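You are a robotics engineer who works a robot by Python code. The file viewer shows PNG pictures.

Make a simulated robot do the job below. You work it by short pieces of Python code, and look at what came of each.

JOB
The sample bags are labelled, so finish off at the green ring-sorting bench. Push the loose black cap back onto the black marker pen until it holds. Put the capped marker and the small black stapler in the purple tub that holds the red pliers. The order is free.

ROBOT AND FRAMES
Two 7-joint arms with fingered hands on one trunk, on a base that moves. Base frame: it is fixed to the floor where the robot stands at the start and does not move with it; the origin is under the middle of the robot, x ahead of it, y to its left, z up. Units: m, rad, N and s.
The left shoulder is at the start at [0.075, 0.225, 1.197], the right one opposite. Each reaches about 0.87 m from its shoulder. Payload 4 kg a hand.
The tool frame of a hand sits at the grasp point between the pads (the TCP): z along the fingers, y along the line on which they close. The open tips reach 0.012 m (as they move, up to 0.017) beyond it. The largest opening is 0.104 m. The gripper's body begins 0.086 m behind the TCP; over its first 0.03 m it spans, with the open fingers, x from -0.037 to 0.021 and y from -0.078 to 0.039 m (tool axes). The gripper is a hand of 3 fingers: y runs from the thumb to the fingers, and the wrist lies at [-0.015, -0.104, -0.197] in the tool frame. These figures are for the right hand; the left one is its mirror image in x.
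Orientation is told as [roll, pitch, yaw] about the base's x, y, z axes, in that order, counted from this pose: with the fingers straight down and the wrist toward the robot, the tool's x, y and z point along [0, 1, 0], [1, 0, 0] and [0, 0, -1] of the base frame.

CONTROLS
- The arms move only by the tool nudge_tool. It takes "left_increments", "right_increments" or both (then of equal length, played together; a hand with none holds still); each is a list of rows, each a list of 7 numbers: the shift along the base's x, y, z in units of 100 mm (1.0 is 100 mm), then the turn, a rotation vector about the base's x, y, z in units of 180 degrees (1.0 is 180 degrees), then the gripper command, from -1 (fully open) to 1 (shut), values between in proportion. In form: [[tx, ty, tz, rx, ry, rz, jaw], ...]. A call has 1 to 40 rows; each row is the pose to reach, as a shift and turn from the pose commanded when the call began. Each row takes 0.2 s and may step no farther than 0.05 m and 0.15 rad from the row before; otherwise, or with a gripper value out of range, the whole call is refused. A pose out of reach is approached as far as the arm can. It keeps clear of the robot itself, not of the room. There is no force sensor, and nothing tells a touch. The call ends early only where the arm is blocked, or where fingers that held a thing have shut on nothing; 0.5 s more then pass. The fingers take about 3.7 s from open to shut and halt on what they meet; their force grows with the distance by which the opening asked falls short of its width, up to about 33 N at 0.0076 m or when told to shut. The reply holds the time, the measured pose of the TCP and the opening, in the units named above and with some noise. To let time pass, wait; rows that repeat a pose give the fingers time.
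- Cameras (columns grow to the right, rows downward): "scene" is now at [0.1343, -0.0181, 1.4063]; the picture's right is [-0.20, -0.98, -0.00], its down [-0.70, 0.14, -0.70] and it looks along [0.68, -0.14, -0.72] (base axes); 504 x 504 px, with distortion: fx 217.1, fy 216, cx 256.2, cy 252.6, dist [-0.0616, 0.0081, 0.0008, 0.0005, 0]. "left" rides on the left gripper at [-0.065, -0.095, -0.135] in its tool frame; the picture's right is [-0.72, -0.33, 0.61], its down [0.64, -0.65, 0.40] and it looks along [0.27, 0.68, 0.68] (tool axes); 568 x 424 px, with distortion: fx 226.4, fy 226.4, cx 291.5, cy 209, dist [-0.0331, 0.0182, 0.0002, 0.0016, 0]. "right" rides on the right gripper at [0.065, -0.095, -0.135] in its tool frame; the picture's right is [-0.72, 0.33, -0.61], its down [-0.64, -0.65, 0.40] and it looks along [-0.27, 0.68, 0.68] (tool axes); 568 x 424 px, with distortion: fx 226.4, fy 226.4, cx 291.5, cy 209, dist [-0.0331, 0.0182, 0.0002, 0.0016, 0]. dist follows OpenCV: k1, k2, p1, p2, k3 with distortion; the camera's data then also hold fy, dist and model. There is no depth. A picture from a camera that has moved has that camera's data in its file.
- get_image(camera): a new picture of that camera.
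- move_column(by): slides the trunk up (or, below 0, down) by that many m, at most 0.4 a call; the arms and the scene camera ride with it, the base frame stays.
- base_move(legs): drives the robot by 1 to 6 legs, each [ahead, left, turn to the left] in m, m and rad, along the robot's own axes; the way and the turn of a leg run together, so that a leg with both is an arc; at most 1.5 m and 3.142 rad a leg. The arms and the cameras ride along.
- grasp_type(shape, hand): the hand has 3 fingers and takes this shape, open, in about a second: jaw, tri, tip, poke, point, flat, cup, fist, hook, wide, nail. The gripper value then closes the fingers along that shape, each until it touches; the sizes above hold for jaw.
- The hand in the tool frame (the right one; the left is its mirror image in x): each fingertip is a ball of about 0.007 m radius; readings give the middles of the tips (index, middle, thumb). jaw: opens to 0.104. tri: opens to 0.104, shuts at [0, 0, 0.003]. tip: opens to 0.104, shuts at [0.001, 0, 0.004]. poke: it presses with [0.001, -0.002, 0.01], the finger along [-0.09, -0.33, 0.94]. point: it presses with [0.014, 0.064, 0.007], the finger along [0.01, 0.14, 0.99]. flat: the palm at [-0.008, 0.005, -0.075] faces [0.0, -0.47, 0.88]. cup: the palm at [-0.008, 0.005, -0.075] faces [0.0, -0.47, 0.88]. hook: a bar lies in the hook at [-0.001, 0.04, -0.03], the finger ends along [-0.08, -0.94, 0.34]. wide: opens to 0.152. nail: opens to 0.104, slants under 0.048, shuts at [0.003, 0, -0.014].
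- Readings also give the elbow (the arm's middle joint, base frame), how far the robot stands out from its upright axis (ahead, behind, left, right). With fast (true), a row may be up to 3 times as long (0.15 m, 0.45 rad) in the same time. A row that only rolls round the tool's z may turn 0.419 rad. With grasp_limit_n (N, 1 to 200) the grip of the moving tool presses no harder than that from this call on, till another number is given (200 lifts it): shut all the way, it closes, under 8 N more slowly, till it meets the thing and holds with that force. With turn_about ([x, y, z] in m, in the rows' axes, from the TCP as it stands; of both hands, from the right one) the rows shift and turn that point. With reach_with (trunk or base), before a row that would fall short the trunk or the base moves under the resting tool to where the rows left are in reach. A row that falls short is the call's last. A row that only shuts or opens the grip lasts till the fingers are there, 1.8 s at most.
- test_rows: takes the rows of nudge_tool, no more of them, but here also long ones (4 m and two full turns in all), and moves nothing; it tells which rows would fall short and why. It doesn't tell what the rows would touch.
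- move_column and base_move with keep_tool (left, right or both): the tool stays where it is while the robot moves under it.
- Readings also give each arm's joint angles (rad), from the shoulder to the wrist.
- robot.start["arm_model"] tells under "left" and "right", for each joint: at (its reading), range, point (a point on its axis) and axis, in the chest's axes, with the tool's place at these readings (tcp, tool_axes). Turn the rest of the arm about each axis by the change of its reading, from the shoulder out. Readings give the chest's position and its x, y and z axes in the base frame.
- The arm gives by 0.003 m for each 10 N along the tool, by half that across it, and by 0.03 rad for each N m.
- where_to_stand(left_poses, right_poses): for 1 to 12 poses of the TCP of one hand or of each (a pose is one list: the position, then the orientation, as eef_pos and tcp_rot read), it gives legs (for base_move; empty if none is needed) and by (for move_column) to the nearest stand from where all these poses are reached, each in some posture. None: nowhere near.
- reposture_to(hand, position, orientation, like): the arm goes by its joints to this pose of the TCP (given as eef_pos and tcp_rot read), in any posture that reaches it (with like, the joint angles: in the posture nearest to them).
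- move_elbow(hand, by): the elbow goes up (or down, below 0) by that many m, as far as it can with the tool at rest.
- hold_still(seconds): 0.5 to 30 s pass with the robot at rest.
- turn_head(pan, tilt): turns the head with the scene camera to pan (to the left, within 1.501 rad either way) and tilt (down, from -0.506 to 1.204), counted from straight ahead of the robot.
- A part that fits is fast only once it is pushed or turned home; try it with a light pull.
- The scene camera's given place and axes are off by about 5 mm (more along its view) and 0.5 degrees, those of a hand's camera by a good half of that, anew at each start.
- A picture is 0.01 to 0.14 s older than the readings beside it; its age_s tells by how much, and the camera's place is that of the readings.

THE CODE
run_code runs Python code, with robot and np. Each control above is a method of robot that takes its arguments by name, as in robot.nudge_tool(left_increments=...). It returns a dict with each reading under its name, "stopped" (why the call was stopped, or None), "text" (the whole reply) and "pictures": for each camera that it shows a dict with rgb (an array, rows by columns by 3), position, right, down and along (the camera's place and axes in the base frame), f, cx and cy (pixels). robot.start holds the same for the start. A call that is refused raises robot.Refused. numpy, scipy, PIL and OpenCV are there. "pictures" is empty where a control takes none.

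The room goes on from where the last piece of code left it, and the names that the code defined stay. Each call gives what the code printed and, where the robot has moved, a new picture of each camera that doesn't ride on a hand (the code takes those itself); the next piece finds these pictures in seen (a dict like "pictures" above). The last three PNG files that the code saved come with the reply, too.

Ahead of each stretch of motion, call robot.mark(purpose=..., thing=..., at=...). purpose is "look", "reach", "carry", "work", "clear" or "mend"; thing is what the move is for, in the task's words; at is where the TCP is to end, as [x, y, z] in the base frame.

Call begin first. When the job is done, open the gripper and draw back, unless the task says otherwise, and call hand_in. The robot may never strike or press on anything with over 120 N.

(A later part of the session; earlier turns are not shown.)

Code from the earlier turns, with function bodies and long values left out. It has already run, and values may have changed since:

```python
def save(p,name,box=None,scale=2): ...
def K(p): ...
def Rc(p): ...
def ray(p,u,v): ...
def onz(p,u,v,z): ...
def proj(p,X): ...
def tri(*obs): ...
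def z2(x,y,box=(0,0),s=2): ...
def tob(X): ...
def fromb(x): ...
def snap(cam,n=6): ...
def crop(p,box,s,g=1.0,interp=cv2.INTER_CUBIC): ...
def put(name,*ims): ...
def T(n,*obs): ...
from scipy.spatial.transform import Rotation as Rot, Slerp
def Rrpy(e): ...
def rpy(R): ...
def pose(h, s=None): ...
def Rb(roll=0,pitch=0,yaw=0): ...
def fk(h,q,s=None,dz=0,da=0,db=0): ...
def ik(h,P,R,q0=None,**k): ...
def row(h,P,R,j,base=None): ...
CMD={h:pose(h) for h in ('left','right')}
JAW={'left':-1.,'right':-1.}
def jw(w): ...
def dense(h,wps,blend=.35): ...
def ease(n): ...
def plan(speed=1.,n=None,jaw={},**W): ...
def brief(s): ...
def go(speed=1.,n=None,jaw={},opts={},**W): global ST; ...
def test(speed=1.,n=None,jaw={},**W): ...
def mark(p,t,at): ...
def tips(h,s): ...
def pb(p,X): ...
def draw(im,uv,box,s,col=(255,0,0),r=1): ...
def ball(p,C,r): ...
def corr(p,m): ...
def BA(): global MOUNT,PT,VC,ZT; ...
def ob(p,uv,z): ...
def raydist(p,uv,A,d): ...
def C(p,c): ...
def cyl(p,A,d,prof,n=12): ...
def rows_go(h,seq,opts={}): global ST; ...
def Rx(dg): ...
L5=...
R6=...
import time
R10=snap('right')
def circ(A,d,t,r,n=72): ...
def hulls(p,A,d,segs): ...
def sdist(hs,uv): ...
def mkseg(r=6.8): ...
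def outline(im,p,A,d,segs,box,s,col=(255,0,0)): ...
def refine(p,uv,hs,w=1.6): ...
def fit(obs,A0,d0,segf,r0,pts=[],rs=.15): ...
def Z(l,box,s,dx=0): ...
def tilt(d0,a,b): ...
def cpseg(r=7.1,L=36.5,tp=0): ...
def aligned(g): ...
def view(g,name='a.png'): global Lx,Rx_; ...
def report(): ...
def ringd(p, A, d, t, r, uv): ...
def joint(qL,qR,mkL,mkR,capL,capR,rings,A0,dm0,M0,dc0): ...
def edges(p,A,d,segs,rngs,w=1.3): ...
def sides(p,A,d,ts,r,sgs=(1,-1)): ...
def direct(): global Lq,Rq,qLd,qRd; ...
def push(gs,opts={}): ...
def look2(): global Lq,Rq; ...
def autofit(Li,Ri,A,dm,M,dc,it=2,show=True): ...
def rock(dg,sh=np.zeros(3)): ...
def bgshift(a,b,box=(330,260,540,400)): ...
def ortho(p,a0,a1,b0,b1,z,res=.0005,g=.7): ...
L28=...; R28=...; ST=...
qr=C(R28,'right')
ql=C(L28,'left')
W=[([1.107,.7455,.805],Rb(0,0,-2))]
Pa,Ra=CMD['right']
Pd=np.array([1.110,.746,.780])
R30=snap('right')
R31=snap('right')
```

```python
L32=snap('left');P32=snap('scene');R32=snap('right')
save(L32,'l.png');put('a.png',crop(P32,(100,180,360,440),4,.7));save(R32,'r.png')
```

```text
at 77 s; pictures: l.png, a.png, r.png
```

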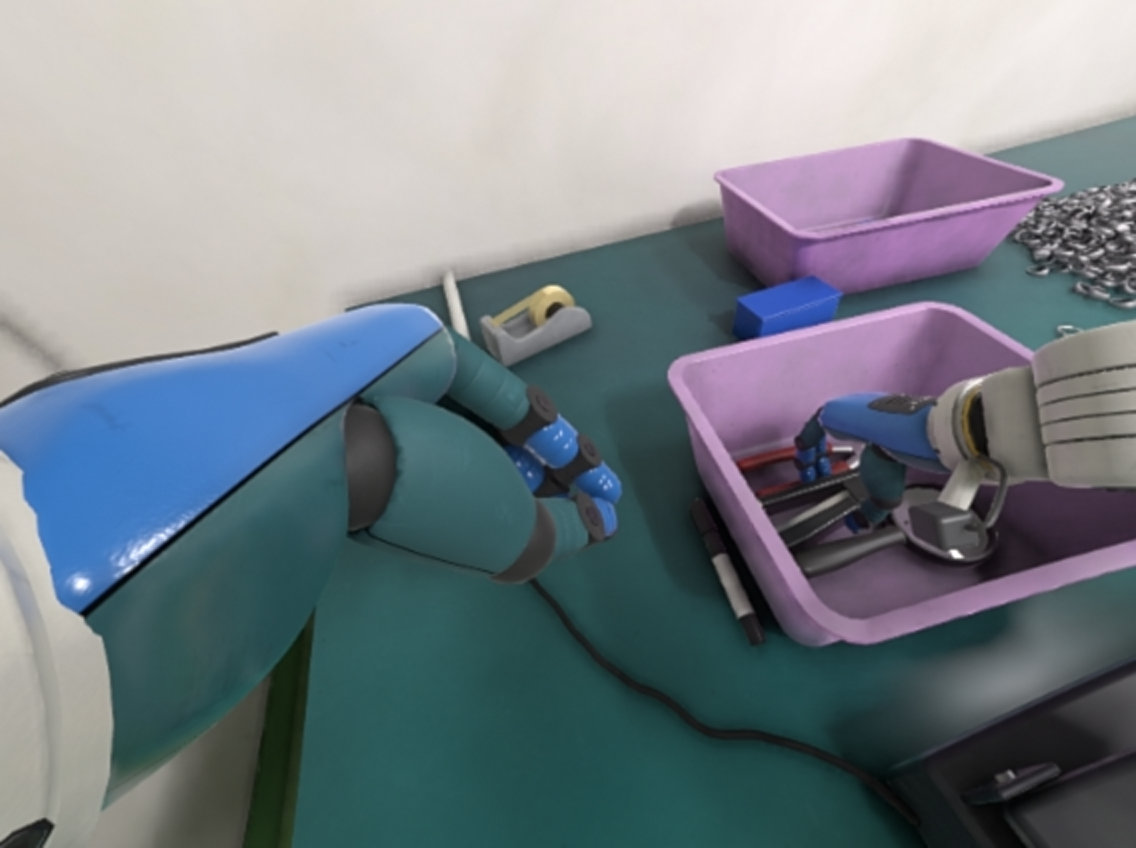

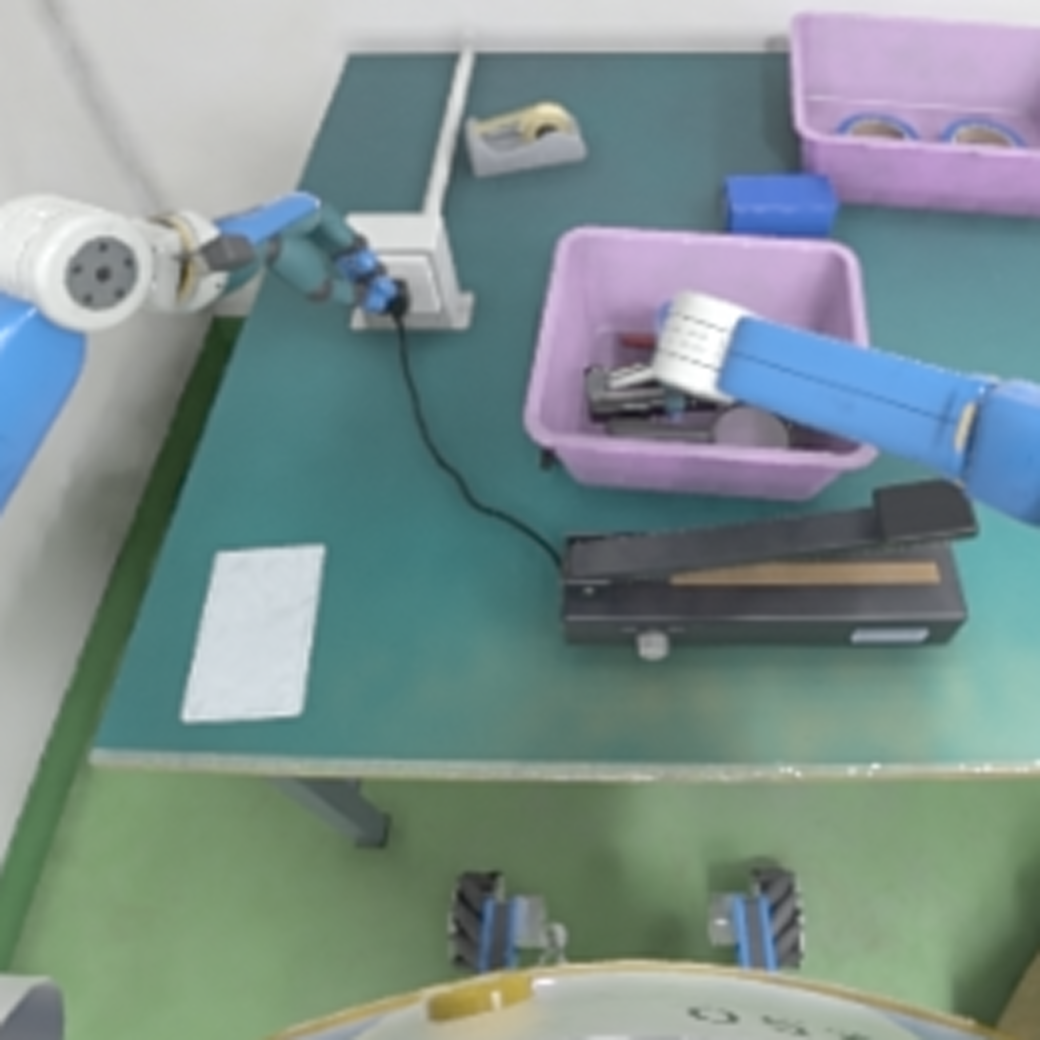

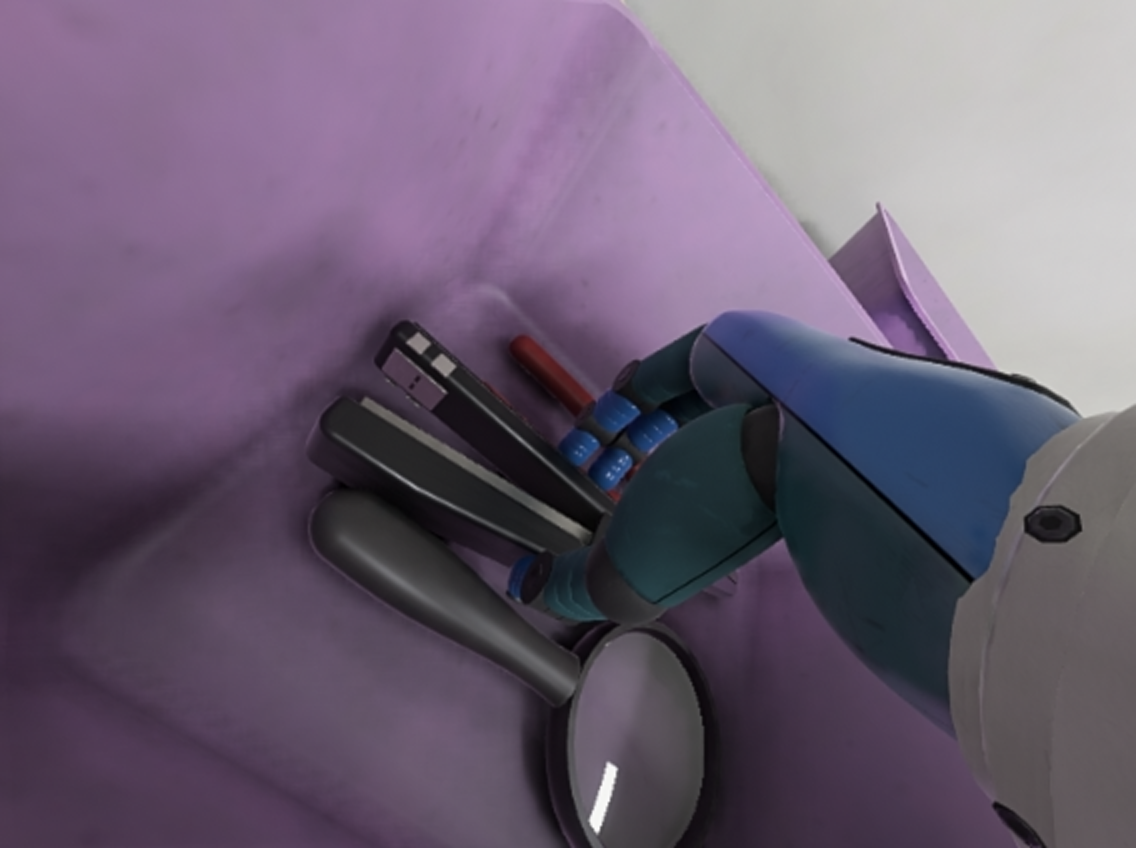

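```python
ql=C(L32,'left')
print(ob(ql,z2(699,502),.756),ob(ql,z2(759,643),.756),ob(C(P32,'scene'),z2(545,470,(100,180),4),.756))
put('a.png',ortho(ql,.96,1.26,.80,1.04,.756,.0004,.5),ortho(ql,.96,1.26,.80,1.04,.876,.0004,.6),crop(L32,(335,240,400,330),8,.5))
put('b.png',ortho(C(L5,'left'),.96,1.3,.80,1.1,.749,.0005,.5),ortho(C(L28,'left'),.96,1.3,.80,1.1,.749,.0005,.5),ortho(C(P32,'scene'),.96,1.3,.80,1.1,.749,.0005,.5))
T('socket top FR',(C(L5,'left'),*z2(516,293)),(C(R28,'right'),*z2(123,148)))
T('plug',(C(R10,'right'),*z2(648,692)),(C(R6,'right'),*z2(706,150)),(C(P32,'scene'),*z2(395,298,(100,180),4)))
```

```text
[1.1634 0.8525 0.756 ] [1.0287 0.8745 0.756 ] [1.0274 0.8761 0.756 ]
socket top FR [1.2099 0.988  0.8847] [0.0027, 0.0027]
plug [1.1874 1.0365 0.8306] [0.0016, 0.0007, 0.002]
at 77 s; pictures: a.png, b.png
```

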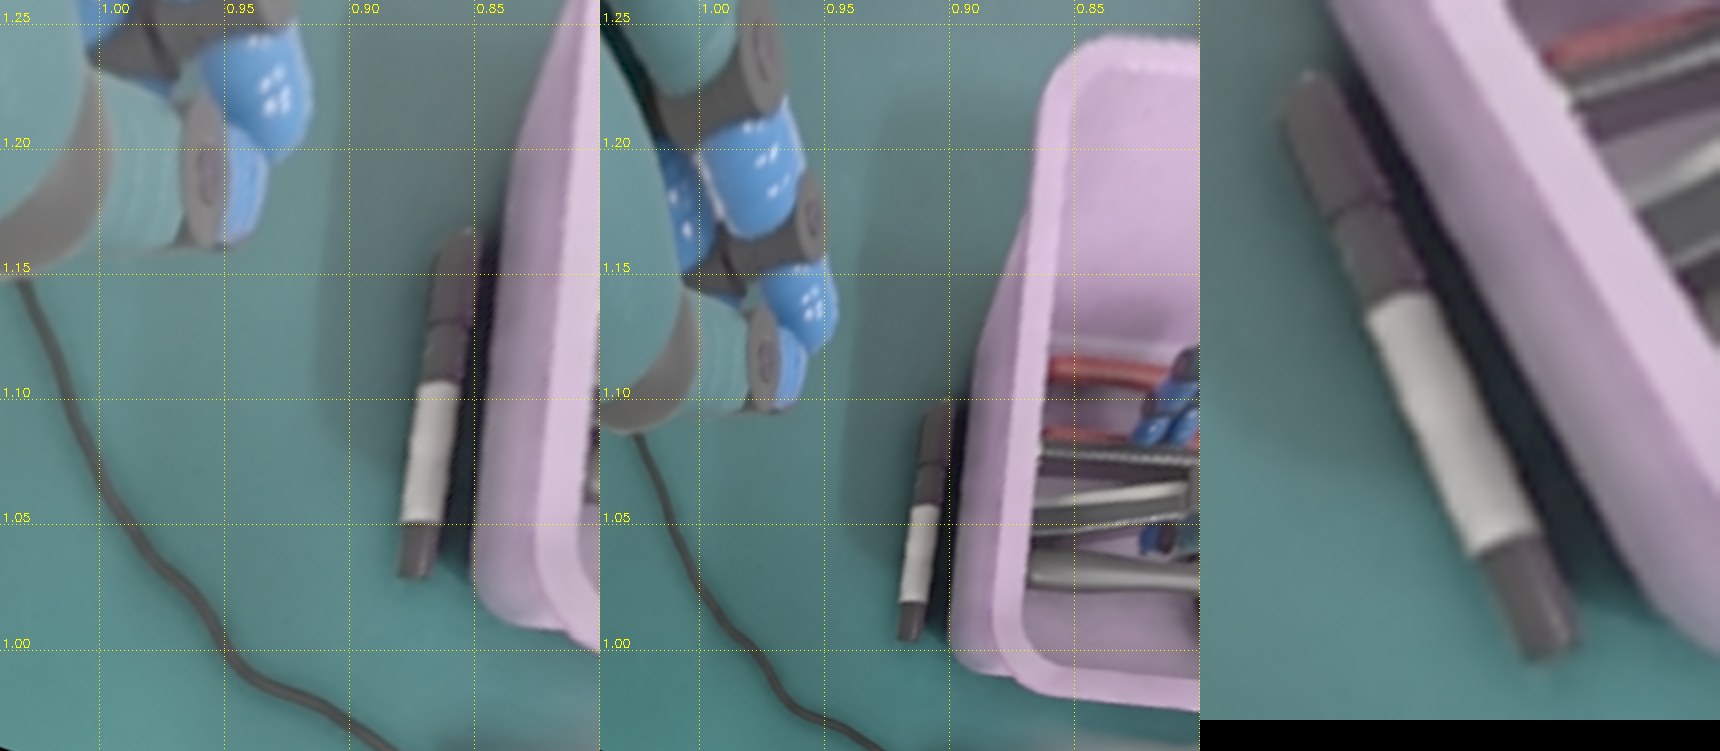

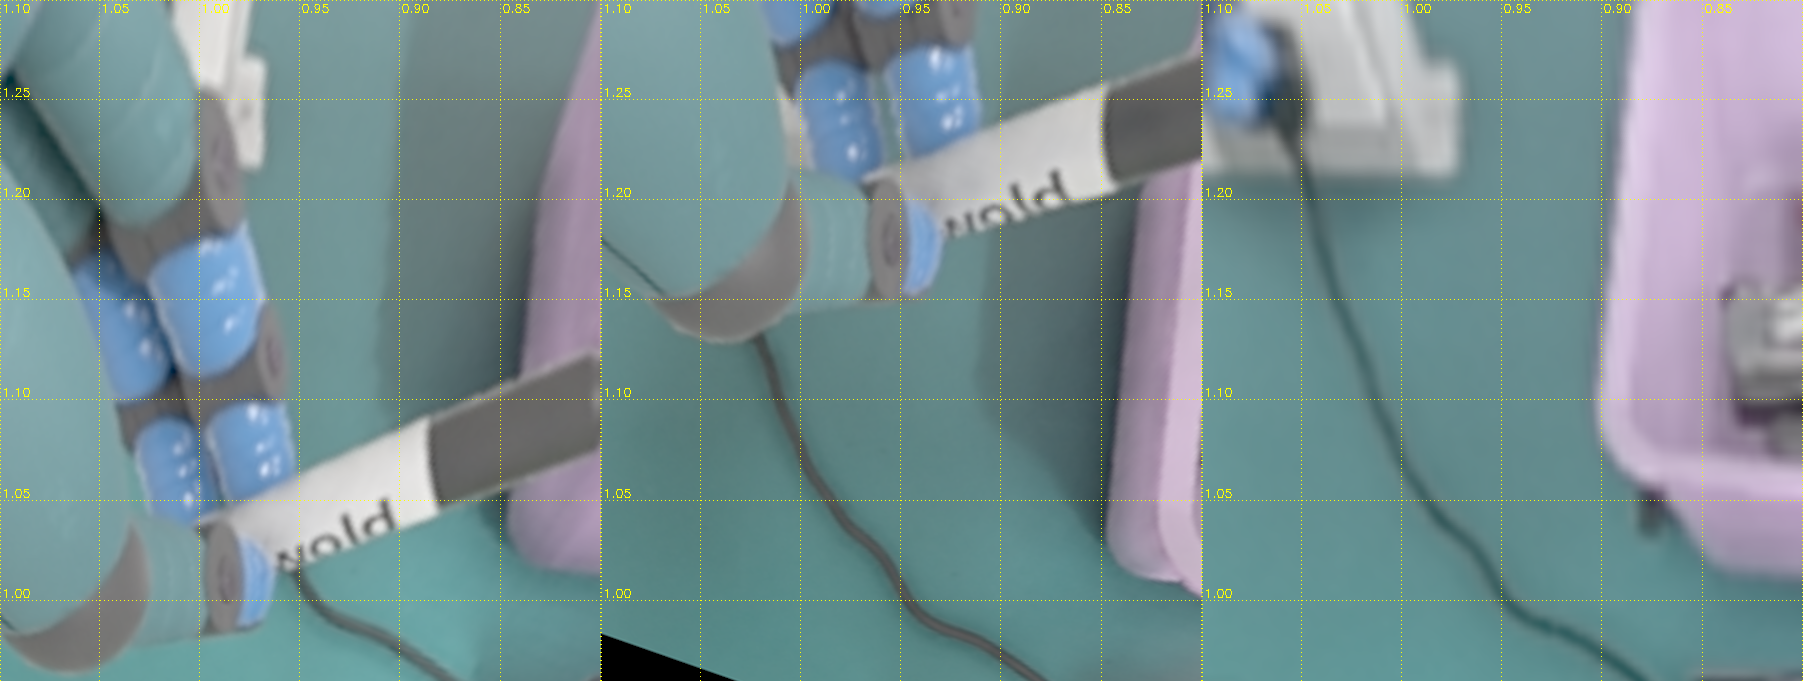

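```python
for h in CMD: CMD[h]=pose(h)
JAW['right']=jw(.054)
P,R=CMD['right']
W=[([P[0]-.002,P[1]-.004,.95],R),([.93,.50,1.11],Rb(0,0,0))]
if test(right=W):
    mark('clear','small black stapler',W[-1][0])
    rows_go('right',[(P+[0,0,z],R,jw(.054)) for z in (.004,.012,.026)])
    R33=snap('right',2);put('b.png',crop(R33,(130,130,370,424),3,.7))
    if ST['right_gripper_width']>.048 and not ST['stopped']:
        go(right=W)
        mark('mend','fallen marker',[1.07,.93,.76])
        ST=robot.grasp_type(shape='point',hand='left');JAW['left']=-1.;brief(ST)
        S34=ST;L34=snap('left');R34=snap('right');P34=snap('scene');save(L34,'l.png');put('a.png',crop(P34,(130,210,330,320),6,.7))
```

```text
14 rows: every row is in reach
t 78.4 stopped None
left [1.0394 0.9921 1.0004] [-35.    0.1   0.1] w 0.0001 err [-0.0436  0.09    0.1   ] q [0.237, 0.693, -0.154, 1.887, 0.977, -1.091, 0.607] tips [[-0.0059, 0.006, 0.0037], [0.0108, 0.0019, 0.0031], [-0.0001, -0.0027, 0.0019]]
right [1.1108 0.7482 0.8065] [ 0.2  0.  -2. ] w 0.0544 err [-0.2321 -0.6679  0.7   ] q [0.85, 0.412, -1.19, 1.197, 0.353, -0.981, 1.248] tips [[0.0065, 0.0342, 0.0037], [-0.0109, 0.0341, 0.0038], [-0.0006, -0.0343, 0.0024]]
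t 82.1 stopped None
left [1.0399 0.9922 0.9996] [-35.    0.1   0.1] w 0.0001 err [ 0.4936  0.1279 -0.7   ] q [0.239, 0.693, -0.154, 1.885, 0.977, -1.093, 0.607] tips [[-0.0078, 0.0056, 0.005], [0.0108, 0.0019, 0.0031], [-0.0001, -0.0027, 0.0019]]
right [0.9301 0.5    1.109 ] [ 0.3  0.2 -0.3] w 0.0541 err [ 0.0727 -0.0211 -1.    ] q [0.63, 1.782, -0.672, 2.398, 1.108, -0.991, 1.1] tips [[0.0065, 0.0342, 0.0037], [-0.0109, 0.0341, 0.0038], [-0.0006, -0.0343, 0.0024]]
t 83.7 stopped None
left [1.0398 0.9922 0.9997] [-35.    0.1   0.1] w 0.0001 err [ 0.36    0.1743 -0.6   ] q [0.239, 0.693, -0.154, 1.885, 0.977, -1.093, 0.609] tips [[-0.0136, 0.0615, 0.0018], [0.0093, -0.0085, -0.0544], [-0.0216, 0.0388, -0.0221]]
right [0.93   0.4999 1.109 ] [ 0.3  0.2 -0.3] w 0.0541 err [-0.0173 -0.0647 -1.    ] q [0.63, 1.782, -0.672, 2.398, 1.108, -0.991, 1.1] tips [[0.0065, 0.0342, 0.0037], [-0.0109, 0.0341, 0.0038], [-0.0006, -0.0343, 0.0024]]
at 84 s; pictures: scene, b.png, l.png, a.png
```

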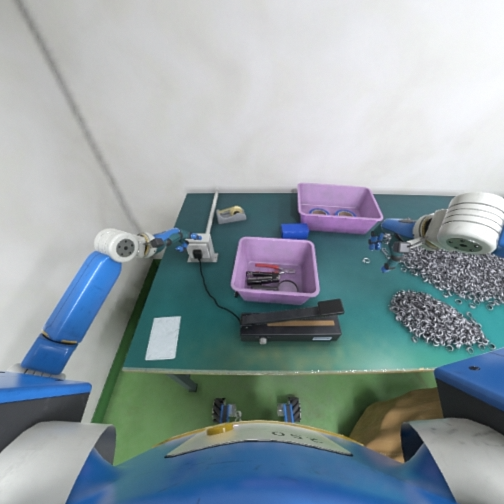

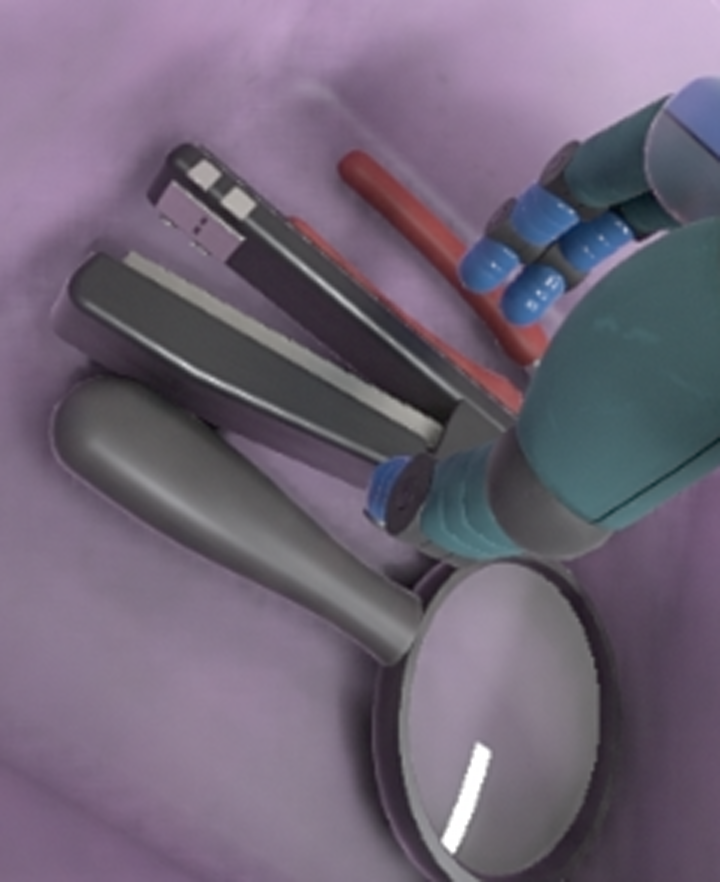

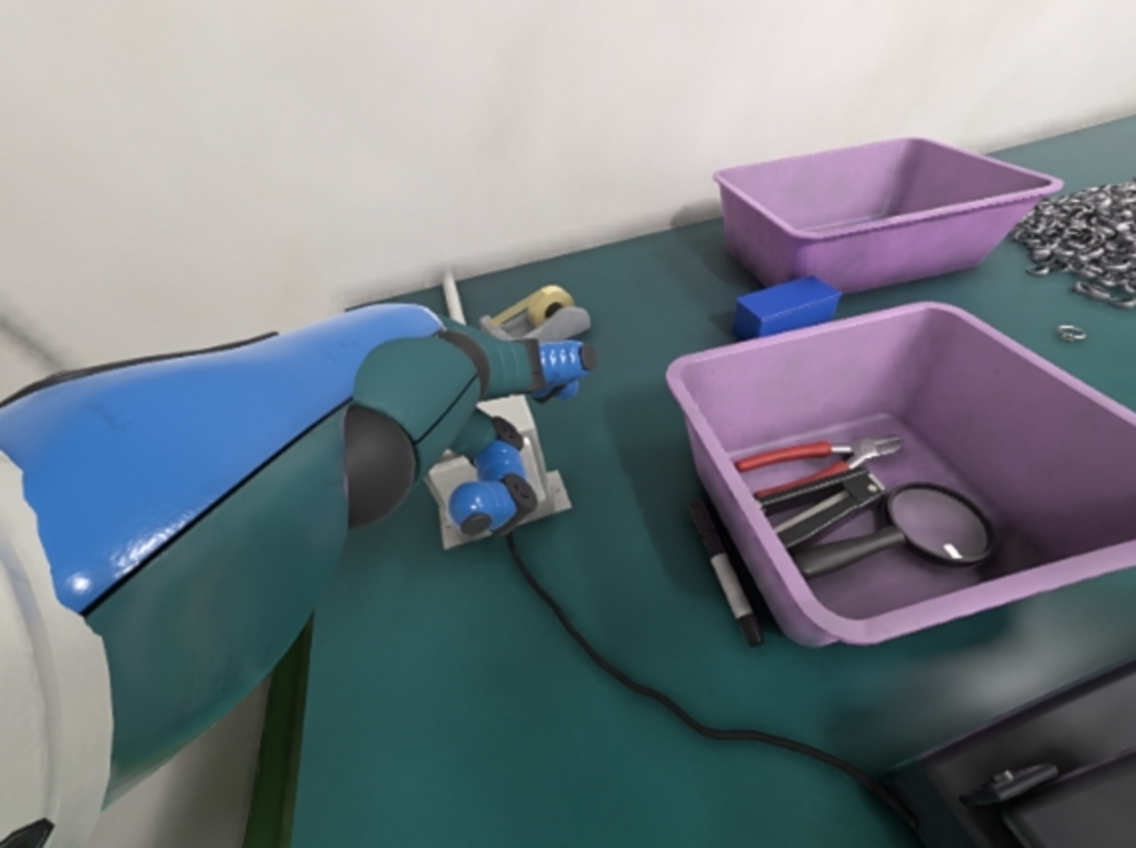

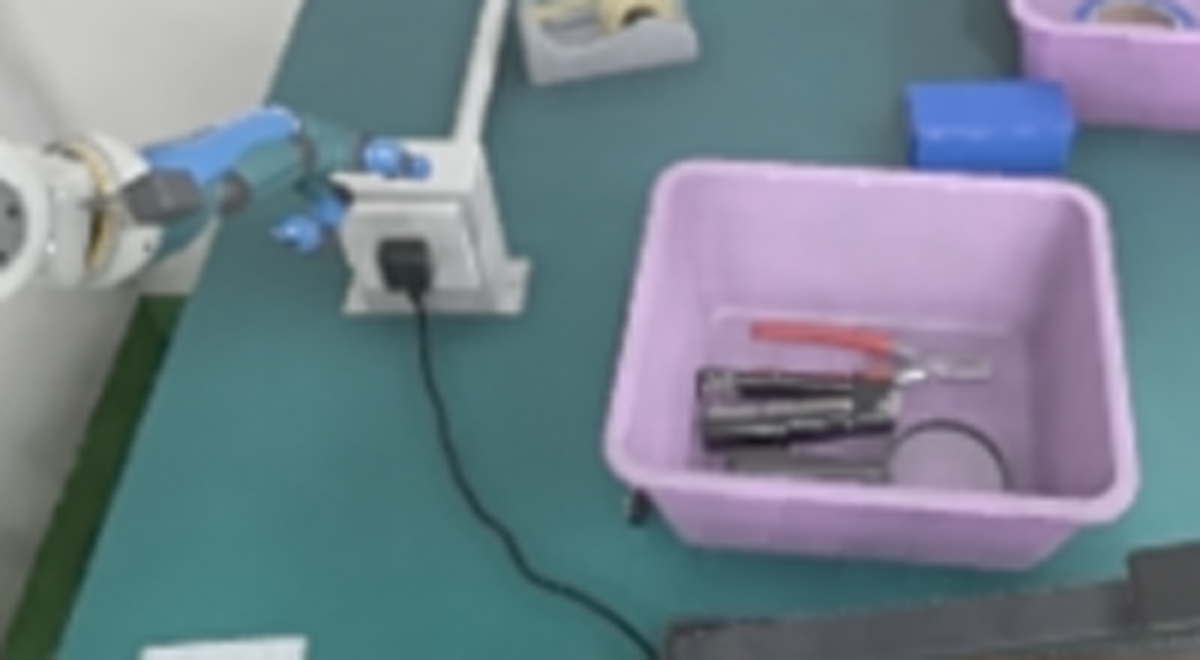

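```python
TIP=np.array([-.0136,.0615,.002]);wl=np.array([np.cos(np.radians(-5)),np.sin(np.radians(-5)),0])
Rp=Rot.from_rotvec(wl*np.radians(-23)).as_matrix()@Rb(0,0,-30)
tp=lambda x:(np.array(x)-Rp@TIP,Rp)
path=[[1.04,.925,.86],[1.04,.864,.785],[1.04,.8575,.758],[1.118,.859,.758],[1.112,.945,.758]]
q0=None
for x in path:
    q0,e,pts=ik('left',*tp(x),q0=q0);print(x,q0.round(2),round(e,3),'elbow',pts[3],'wrist',pts[5],'cam',tp(x)[0]+Rp@[-.065,-.095,-.135])
print(robot.test_rows(left_increments=[row('left',*tp(x),-1,CMD['left']) for x in path])['text'])
W=[tp(x) for x in path[:2]]
if test(left=W):
    mark('mend','fallen marker',tp(path[-1])[0])
    go(left=W,speed=.7)
    S35=ST;L35=snap('left');q=C(L35,'left');b_=(200,100,420,320);im=crop(L35,b_,5,.55)
    draw(im,ball(q,tips('left',ST)[0],.007),b_,5,(255,255,0));draw(im,ball(q,np.array(path[2]),.007),b_,5);print(tips('left',ST))
    put('a.png',im,ortho(q,.96,1.2,.80,1.0,.756,.0003,.5));save(L35,'l.png')
```

```text
[1.04, 0.925, 0.86] [ 0.14  0.62 -0.35  1.64  1.17 -0.82 -0.26] 0.0 elbow [0.6119 1.1998 1.0364] wrist [0.9168 1.1028 1.0059] cam [0.8833 1.0105 0.9785]
[1.04, 0.864, 0.785] [ 0.17  0.45 -0.45  1.42  1.1  -0.67 -0.34] 0.0 elbow [0.6241 1.1476 1.0111] wrist [0.9168 1.0418 0.9309] cam [0.8833 0.9495 0.9035]
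[1.04, 0.8575, 0.758] [ 0.19  0.41 -0.47  1.32  1.14 -0.62 -0.44] 0.0 elbow [0.629  1.1345 1.0072] wrist [0.9168 1.0353 0.9039] cam [0.8833 0.943  0.8765]
[1.118, 0.859, 0.758] [ 0.43  0.31 -0.41  0.95  1.3  -0.65 -0.66] 0.0 elbow [0.7045 1.0979 1.0276] wrist [0.9948 1.0368 0.9039] cam [0.9613 0.9445 0.8765]
[1.112, 0.945, 0.758] [ 0.39  0.41 -0.3   0.92  1.45 -0.76 -0.85] 0.0 elbow [0.6949 1.1319 1.0338] wrist [0.9888 1.1228 0.9039] cam [0.9553 1.0305 0.8765]
every row is in reach
left fingertips at the last pose, as now bent (base frame): [[1.413, 0.366, 0.758], [1.403, 0.452, 0.792], [1.398, 0.387, 0.778]]
8 rows: every row is in reach
t 86.4 stopped None
left [0.9947 0.9039 0.7719] [-21.3  -9.5 -28. ] w 0.0957 err [ 1.324  -0.3494  0.0306] q [0.185, 0.48, -0.497, 1.436, 1.112, -0.641, -0.309] tips [[-0.0132, 0.0615, 0.0004], [0.0104, -0.0071, -0.057], [-0.0173, 0.0313, -0.0272]]
right [0.93   0.5001 1.109 ] [ 0.3  0.2 -0.2] w 0.0541 err [ 0.0291  0.0689 -1.    ] q [0.63, 1.78, -0.672, 2.398, 1.108, -0.991, 1.1] tips [[0.0065, 0.0342, 0.0037], [-0.0109, 0.0341, 0.0038], [-0.0006, -0.0343, 0.0024]]
[[1.0417 0.8648 0.7864]
 [0.9956 0.9378 0.8194]
 [1.0144 0.8863 0.8082]]
at 86 s; pictures: scene, a.png, l.png
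```

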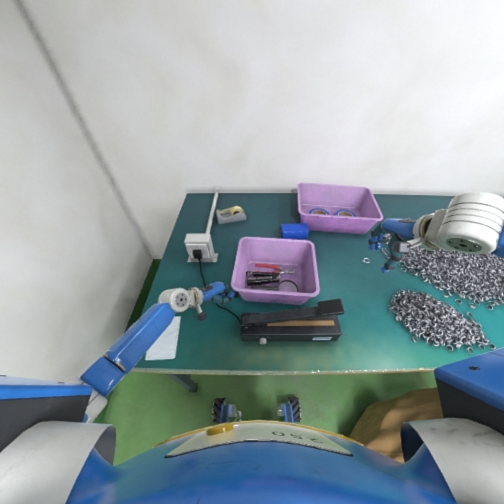

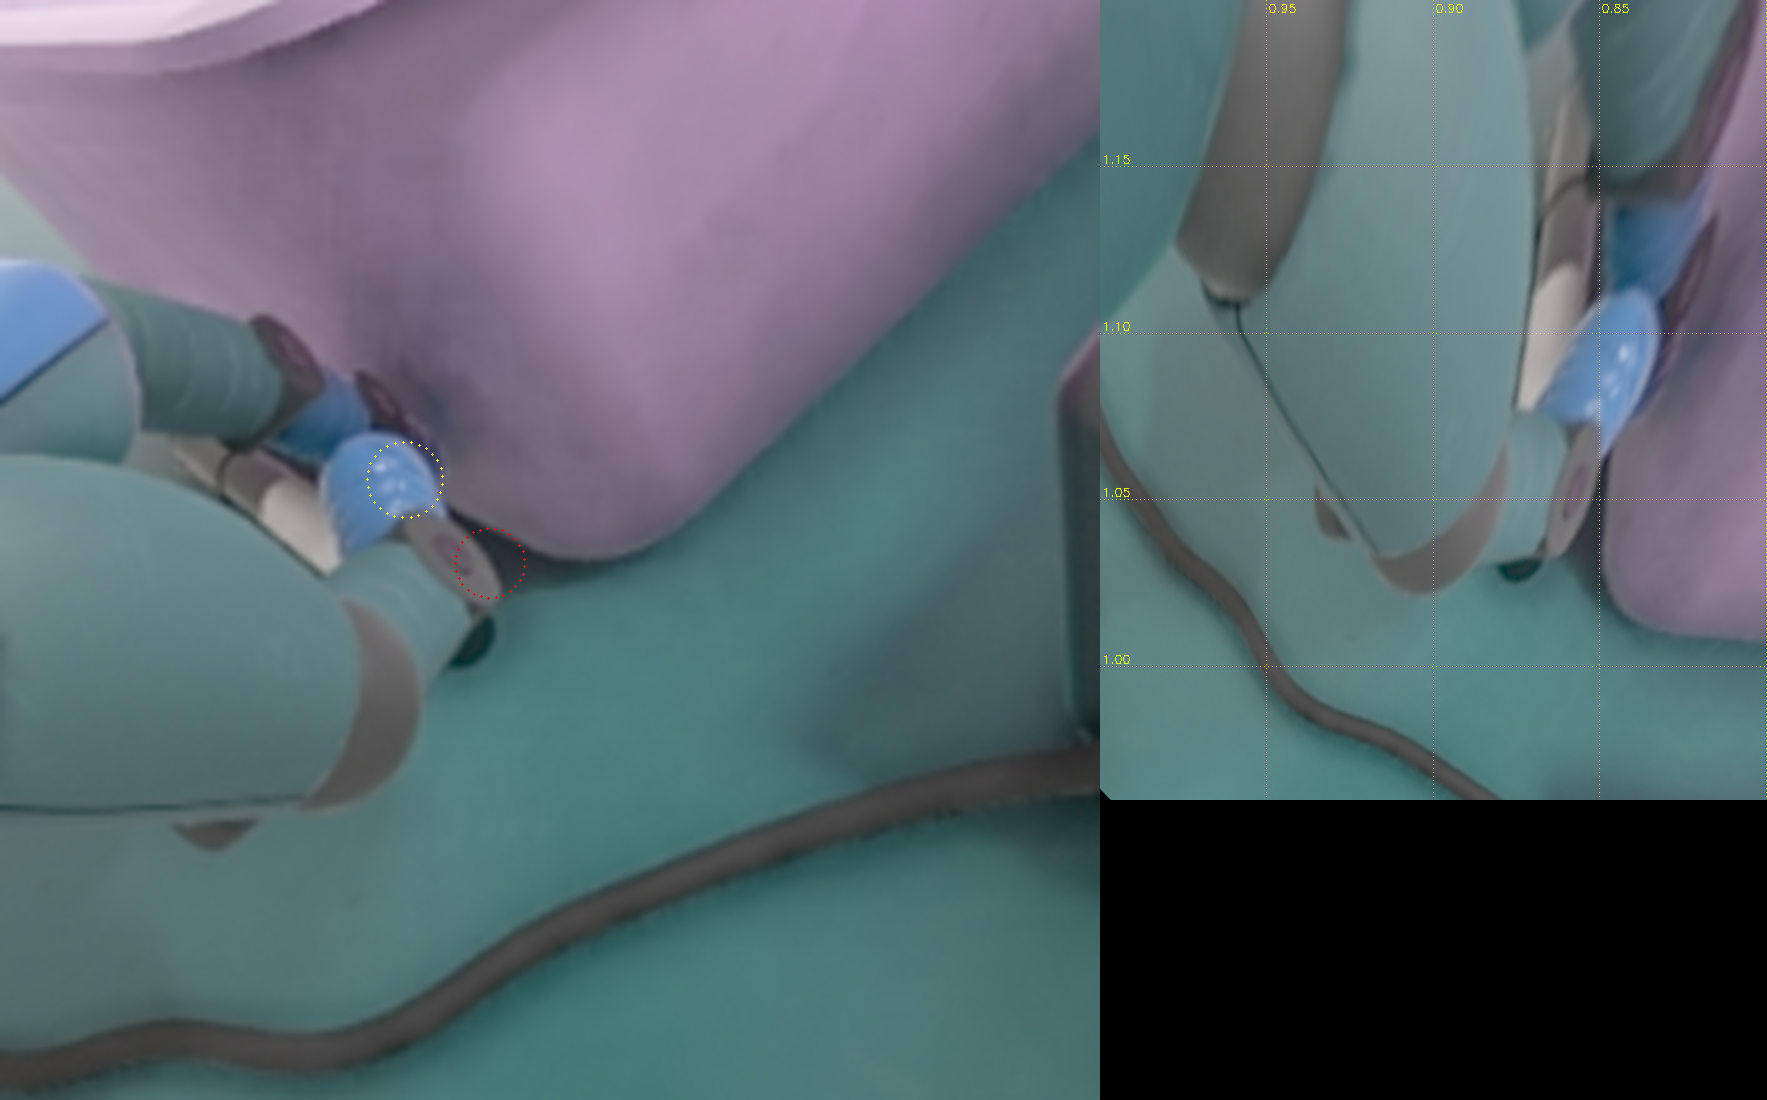

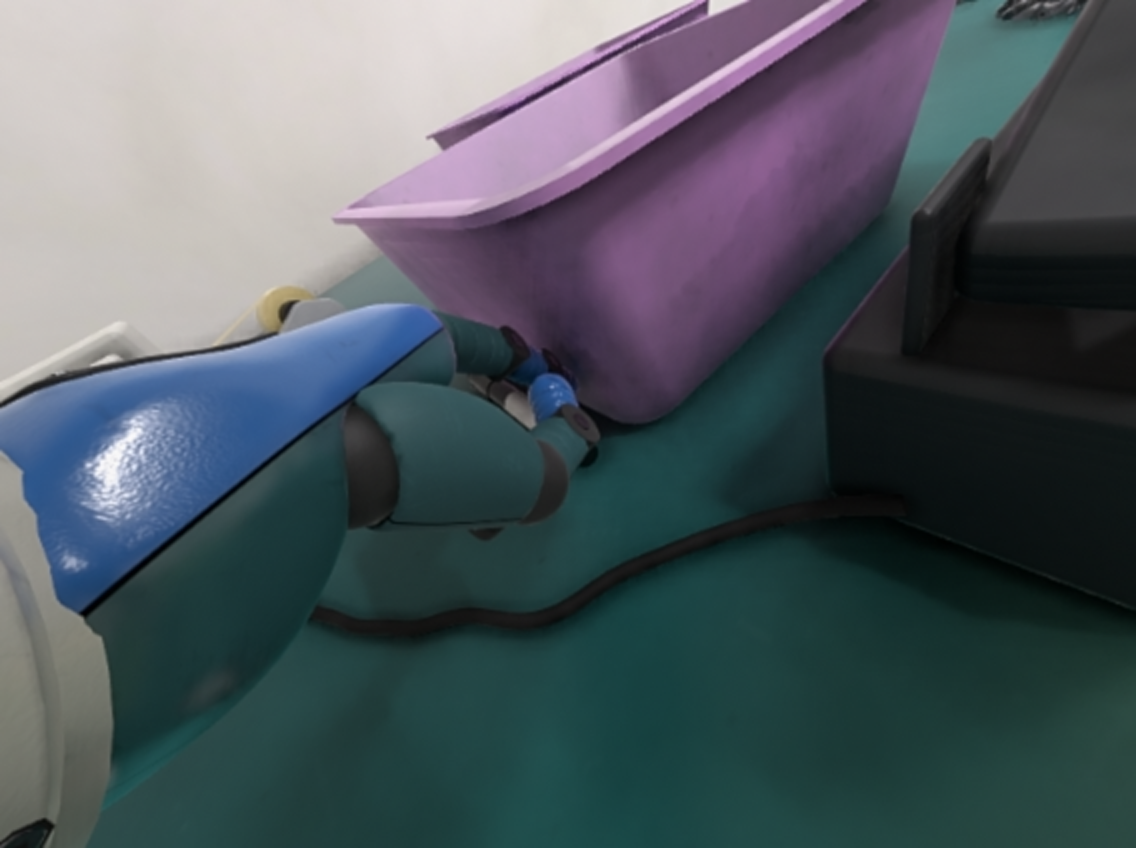

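```python
Rp0=Rp.copy();Ry=lambda d:Rot.from_rotvec(np.array([.087,.996,0])*np.radians(d)).as_matrix()
def tq(x,d=12): R=Ry(d)@Rp0;return (np.array(x)-R@np.array([-.0133,.0615,.001])-[.001,0,0],R,-1.)
seq=[tq([1.04,.862,.779],5),tq([1.04,.8592,.770],10),tq([1.04,.858,.763]),tq([1.043,.8572,.7585]),tq([1.058,.8565,.758]),tq([1.078,.856,.758]),tq([1.098,.856,.758]),tq([1.112,.859,.758]),tq([1.117,.869,.758]),tq([1.117,.883,.758]),tq([1.116,.898,.758]),tq([1.115,.913,.758]),tq([1.114,.926,.758]),tq([1.113,.936,.758]),tq([1.112,.942,.758])]
rows_go('left',seq)
S36=ST;time.sleep(.5);L36=snap('left');P36=snap('scene');save(L36,'l.png');print(tips('left',ST))
put('a.png',ortho(C(L36,'left'),.96,1.2,.80,1.04,.756,.0003,.5),ortho(C(P36,'scene'),.96,1.2,.80,1.04,.756,.0003,.5))
```

```text
t 89.9 stopped None
left [1.063  0.9815 0.7553] [-25.6   1.4 -28. ] w 0.0957 err [ 0.6399 -0.3404  0.5234] q [0.487, 0.443, -0.394, 0.88, 1.375, -0.887, -0.59] tips [[-0.0144, 0.0615, 0.0002], [0.0104, -0.0071, -0.057], [-0.0173, 0.0313, -0.0272]]
right [0.93   0.4997 1.109 ] [ 0.3  0.2 -0.3] w 0.0541 err [-0.0201 -0.2883 -1.    ] q [0.63, 1.782, -0.672, 2.4, 1.108, -0.991, 1.1] tips [[0.0065, 0.0342, 0.0037], [-0.0109, 0.0341, 0.0038], [-0.0006, -0.0343, 0.0024]]
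[[1.1113 0.941  0.7599]
 [1.0737 1.0143 0.8024]
 [1.0895 0.963  0.7865]]
at 90 s; pictures: scene, l.png, a.png
```

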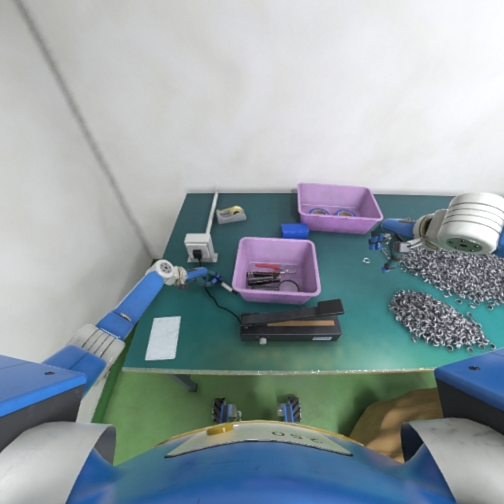

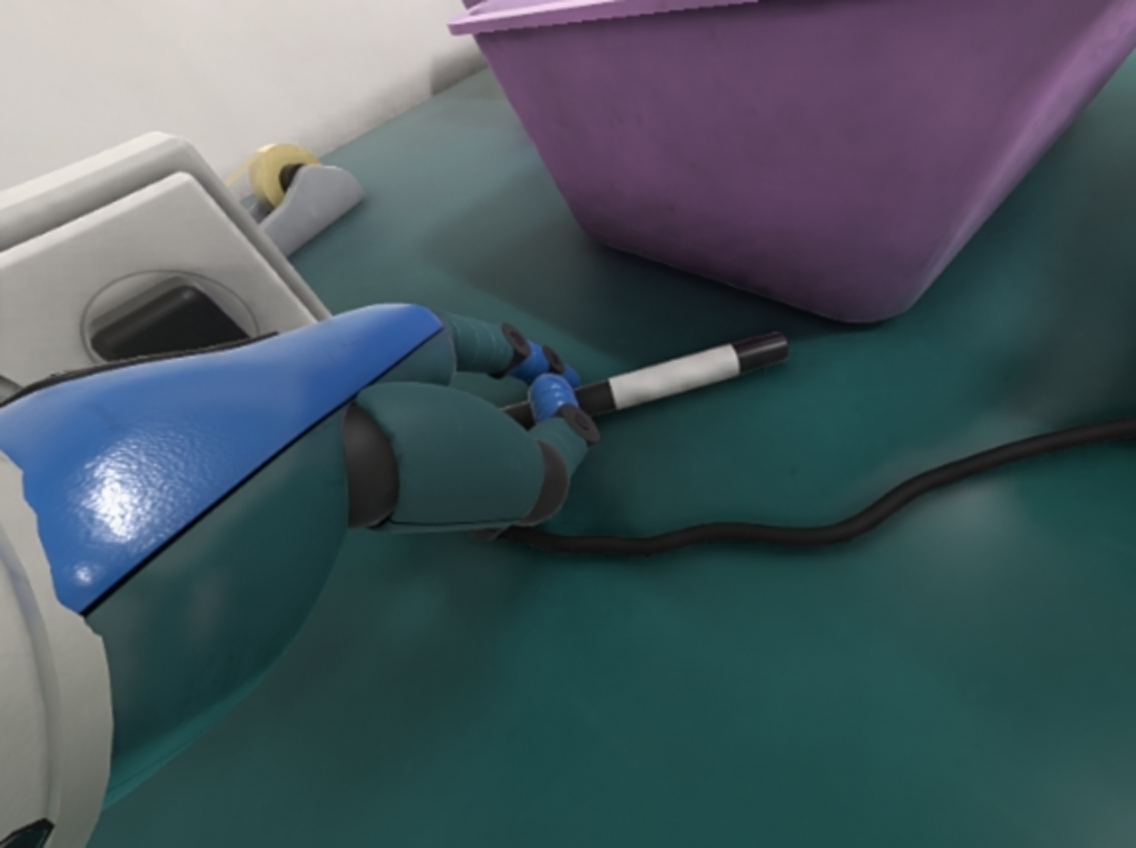

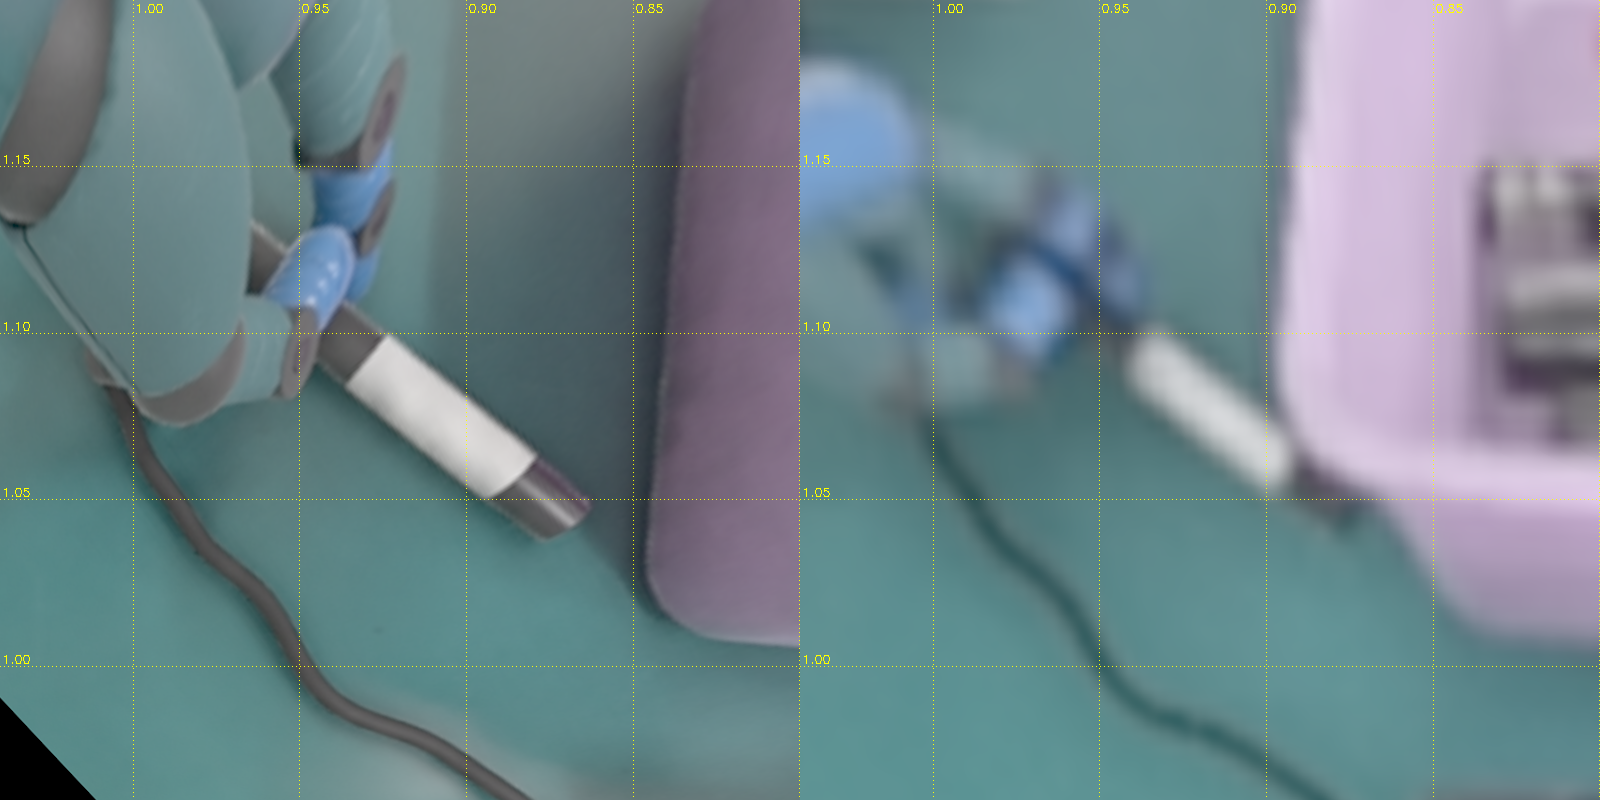

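```python
P,R=CMD['left'];Rm=Rb(0,0,-38.5)
W=[(P+[.002,-.002,.025],R),([1.08,.958,.825],Rm)]
if test(left=W):
    mark('mend','fallen marker',[1.09,.929,.76])
    go(left=W,speed=.8)
    ST=robot.grasp_type(shape='jaw',hand='left');JAW['left']=-1.;brief(ST)
    S37=ST;time.sleep(1);L37=snap('left');P37=snap('scene');save(L37,'l.png')
    put('a.png',ortho(C(L37,'left'),1.0,1.18,.82,1.02,.7557,.0002,.5),ortho(C(P37,'scene'),1.0,1.18,.82,1.02,.7557,.0002,.5))
```

```text
6 rows: every row is in reach
t 92.1 stopped None
left [1.0812 0.9564 0.8243] [ -0.1  -0.1 -38.4] w 0.0957 err [ 1.2465 -1.592  -0.7   ] q [0.478, 0.56, -0.572, 1.37, 0.867, -0.881, -0.237] tips [[-0.0144, 0.0615, 0.0002], [0.0104, -0.0071, -0.057], [-0.0173, 0.0313, -0.0272]]
right [0.9301 0.4995 1.1089] [ 0.3  0.2 -0.3] w 0.0541 err [ 0.0671 -0.4683 -1.1   ] q [0.63, 1.782, -0.672, 2.4, 1.108, -0.991, 1.1] tips [[0.0065, 0.0342, 0.0037], [-0.0109, 0.0341, 0.0038], [-0.0006, -0.0343, 0.0024]]
t 93.0 stopped None
left [1.0797 0.9567 0.8246] [ -0.1   0.  -38.4] w 0.098 err [-0.3158 -1.3487 -0.4   ] q [0.478, 0.56, -0.572, 1.368, 0.869, -0.881, -0.239] tips [[-0.0058, 0.057, 0.0035], [0.0115, 0.0541, 0.0049], [-0.0021, -0.053, 0.0043]]
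right [0.9299 0.4996 1.1089] [ 0.3  0.2 -0.3] w 0.0541 err [-0.0665 -0.4219 -1.1   ] q [0.63, 1.782, -0.672, 2.4, 1.108, -0.991, 1.1] tips [[0.0065, 0.0342, 0.0037], [-0.0109, 0.0341, 0.0038], [-0.0006, -0.0343, 0.0024]]
at 93 s; pictures: scene, l.png
```

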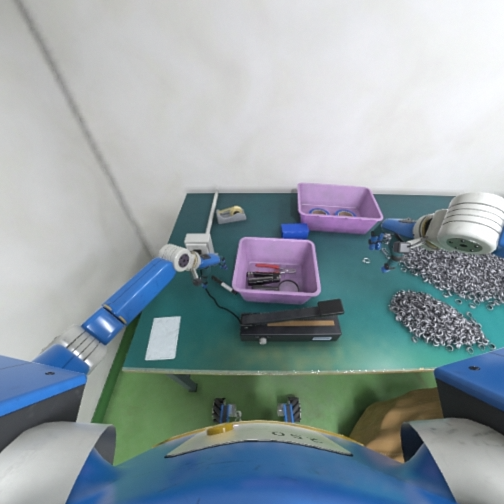

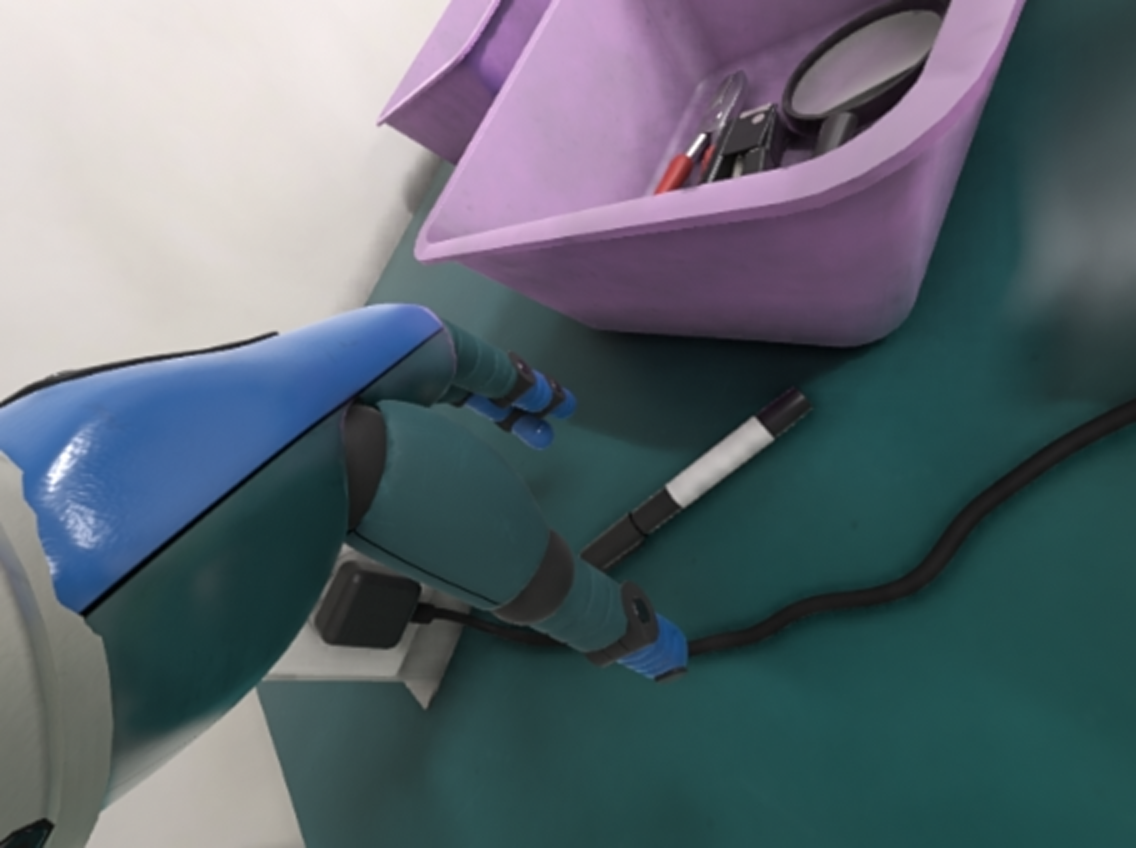

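```python
q=C(L37,'left');b_=(285,185,415,295)
put('d.png',crop(L37,b_,9,.5),crop(L37,(295,238,345,285),15,.5))
e0=ob(q,z2(802,398),.7557);e1=ob(q,z2(764,427),.7557);e2=ob(q,z2(674,498),.7557);e3=ob(q,z2(638,526),.7557)
dmk=(e3-e0)/np.linalg.norm(e3-e0);print(e0,e1,e2,e3,np.degrees(np.arctan2(dmk[1],dmk[0])),[(e-e2)@dmk for e in (e0,e1,e3)])
T('label front',(q,*z2(674,498)),(C(L36,'left'),*z2(613,394)));T('label rear',(q,*z2(764,427)),(C(L36,'left'),*z2(736,359)))
print(sides(q,e2,dmk,np.arange(-20,-4,2),6.7),sides(q,e2,dmk,np.arange(-48,-35,2),6.7))
```

```text
[1.044  0.8737 0.7557] [1.0575 0.8903 0.7557] [1.0919 0.9344 0.7557] [1.107  0.9536 0.7557] 51.73821684673142 [np.float64(-0.07726796464750582), np.float64(-0.055953744244045346), np.float64(0.024449688965210624)]
label front [1.0854 0.9356 0.765 ] [0.0006, 0.0006]
label rear [1.0533 0.8929 0.763 ] [0.0008, 0.0008]
[-6.6312  7.88  ] [-6.7686  7.6343]
at 93 s; pictures: d.png
```

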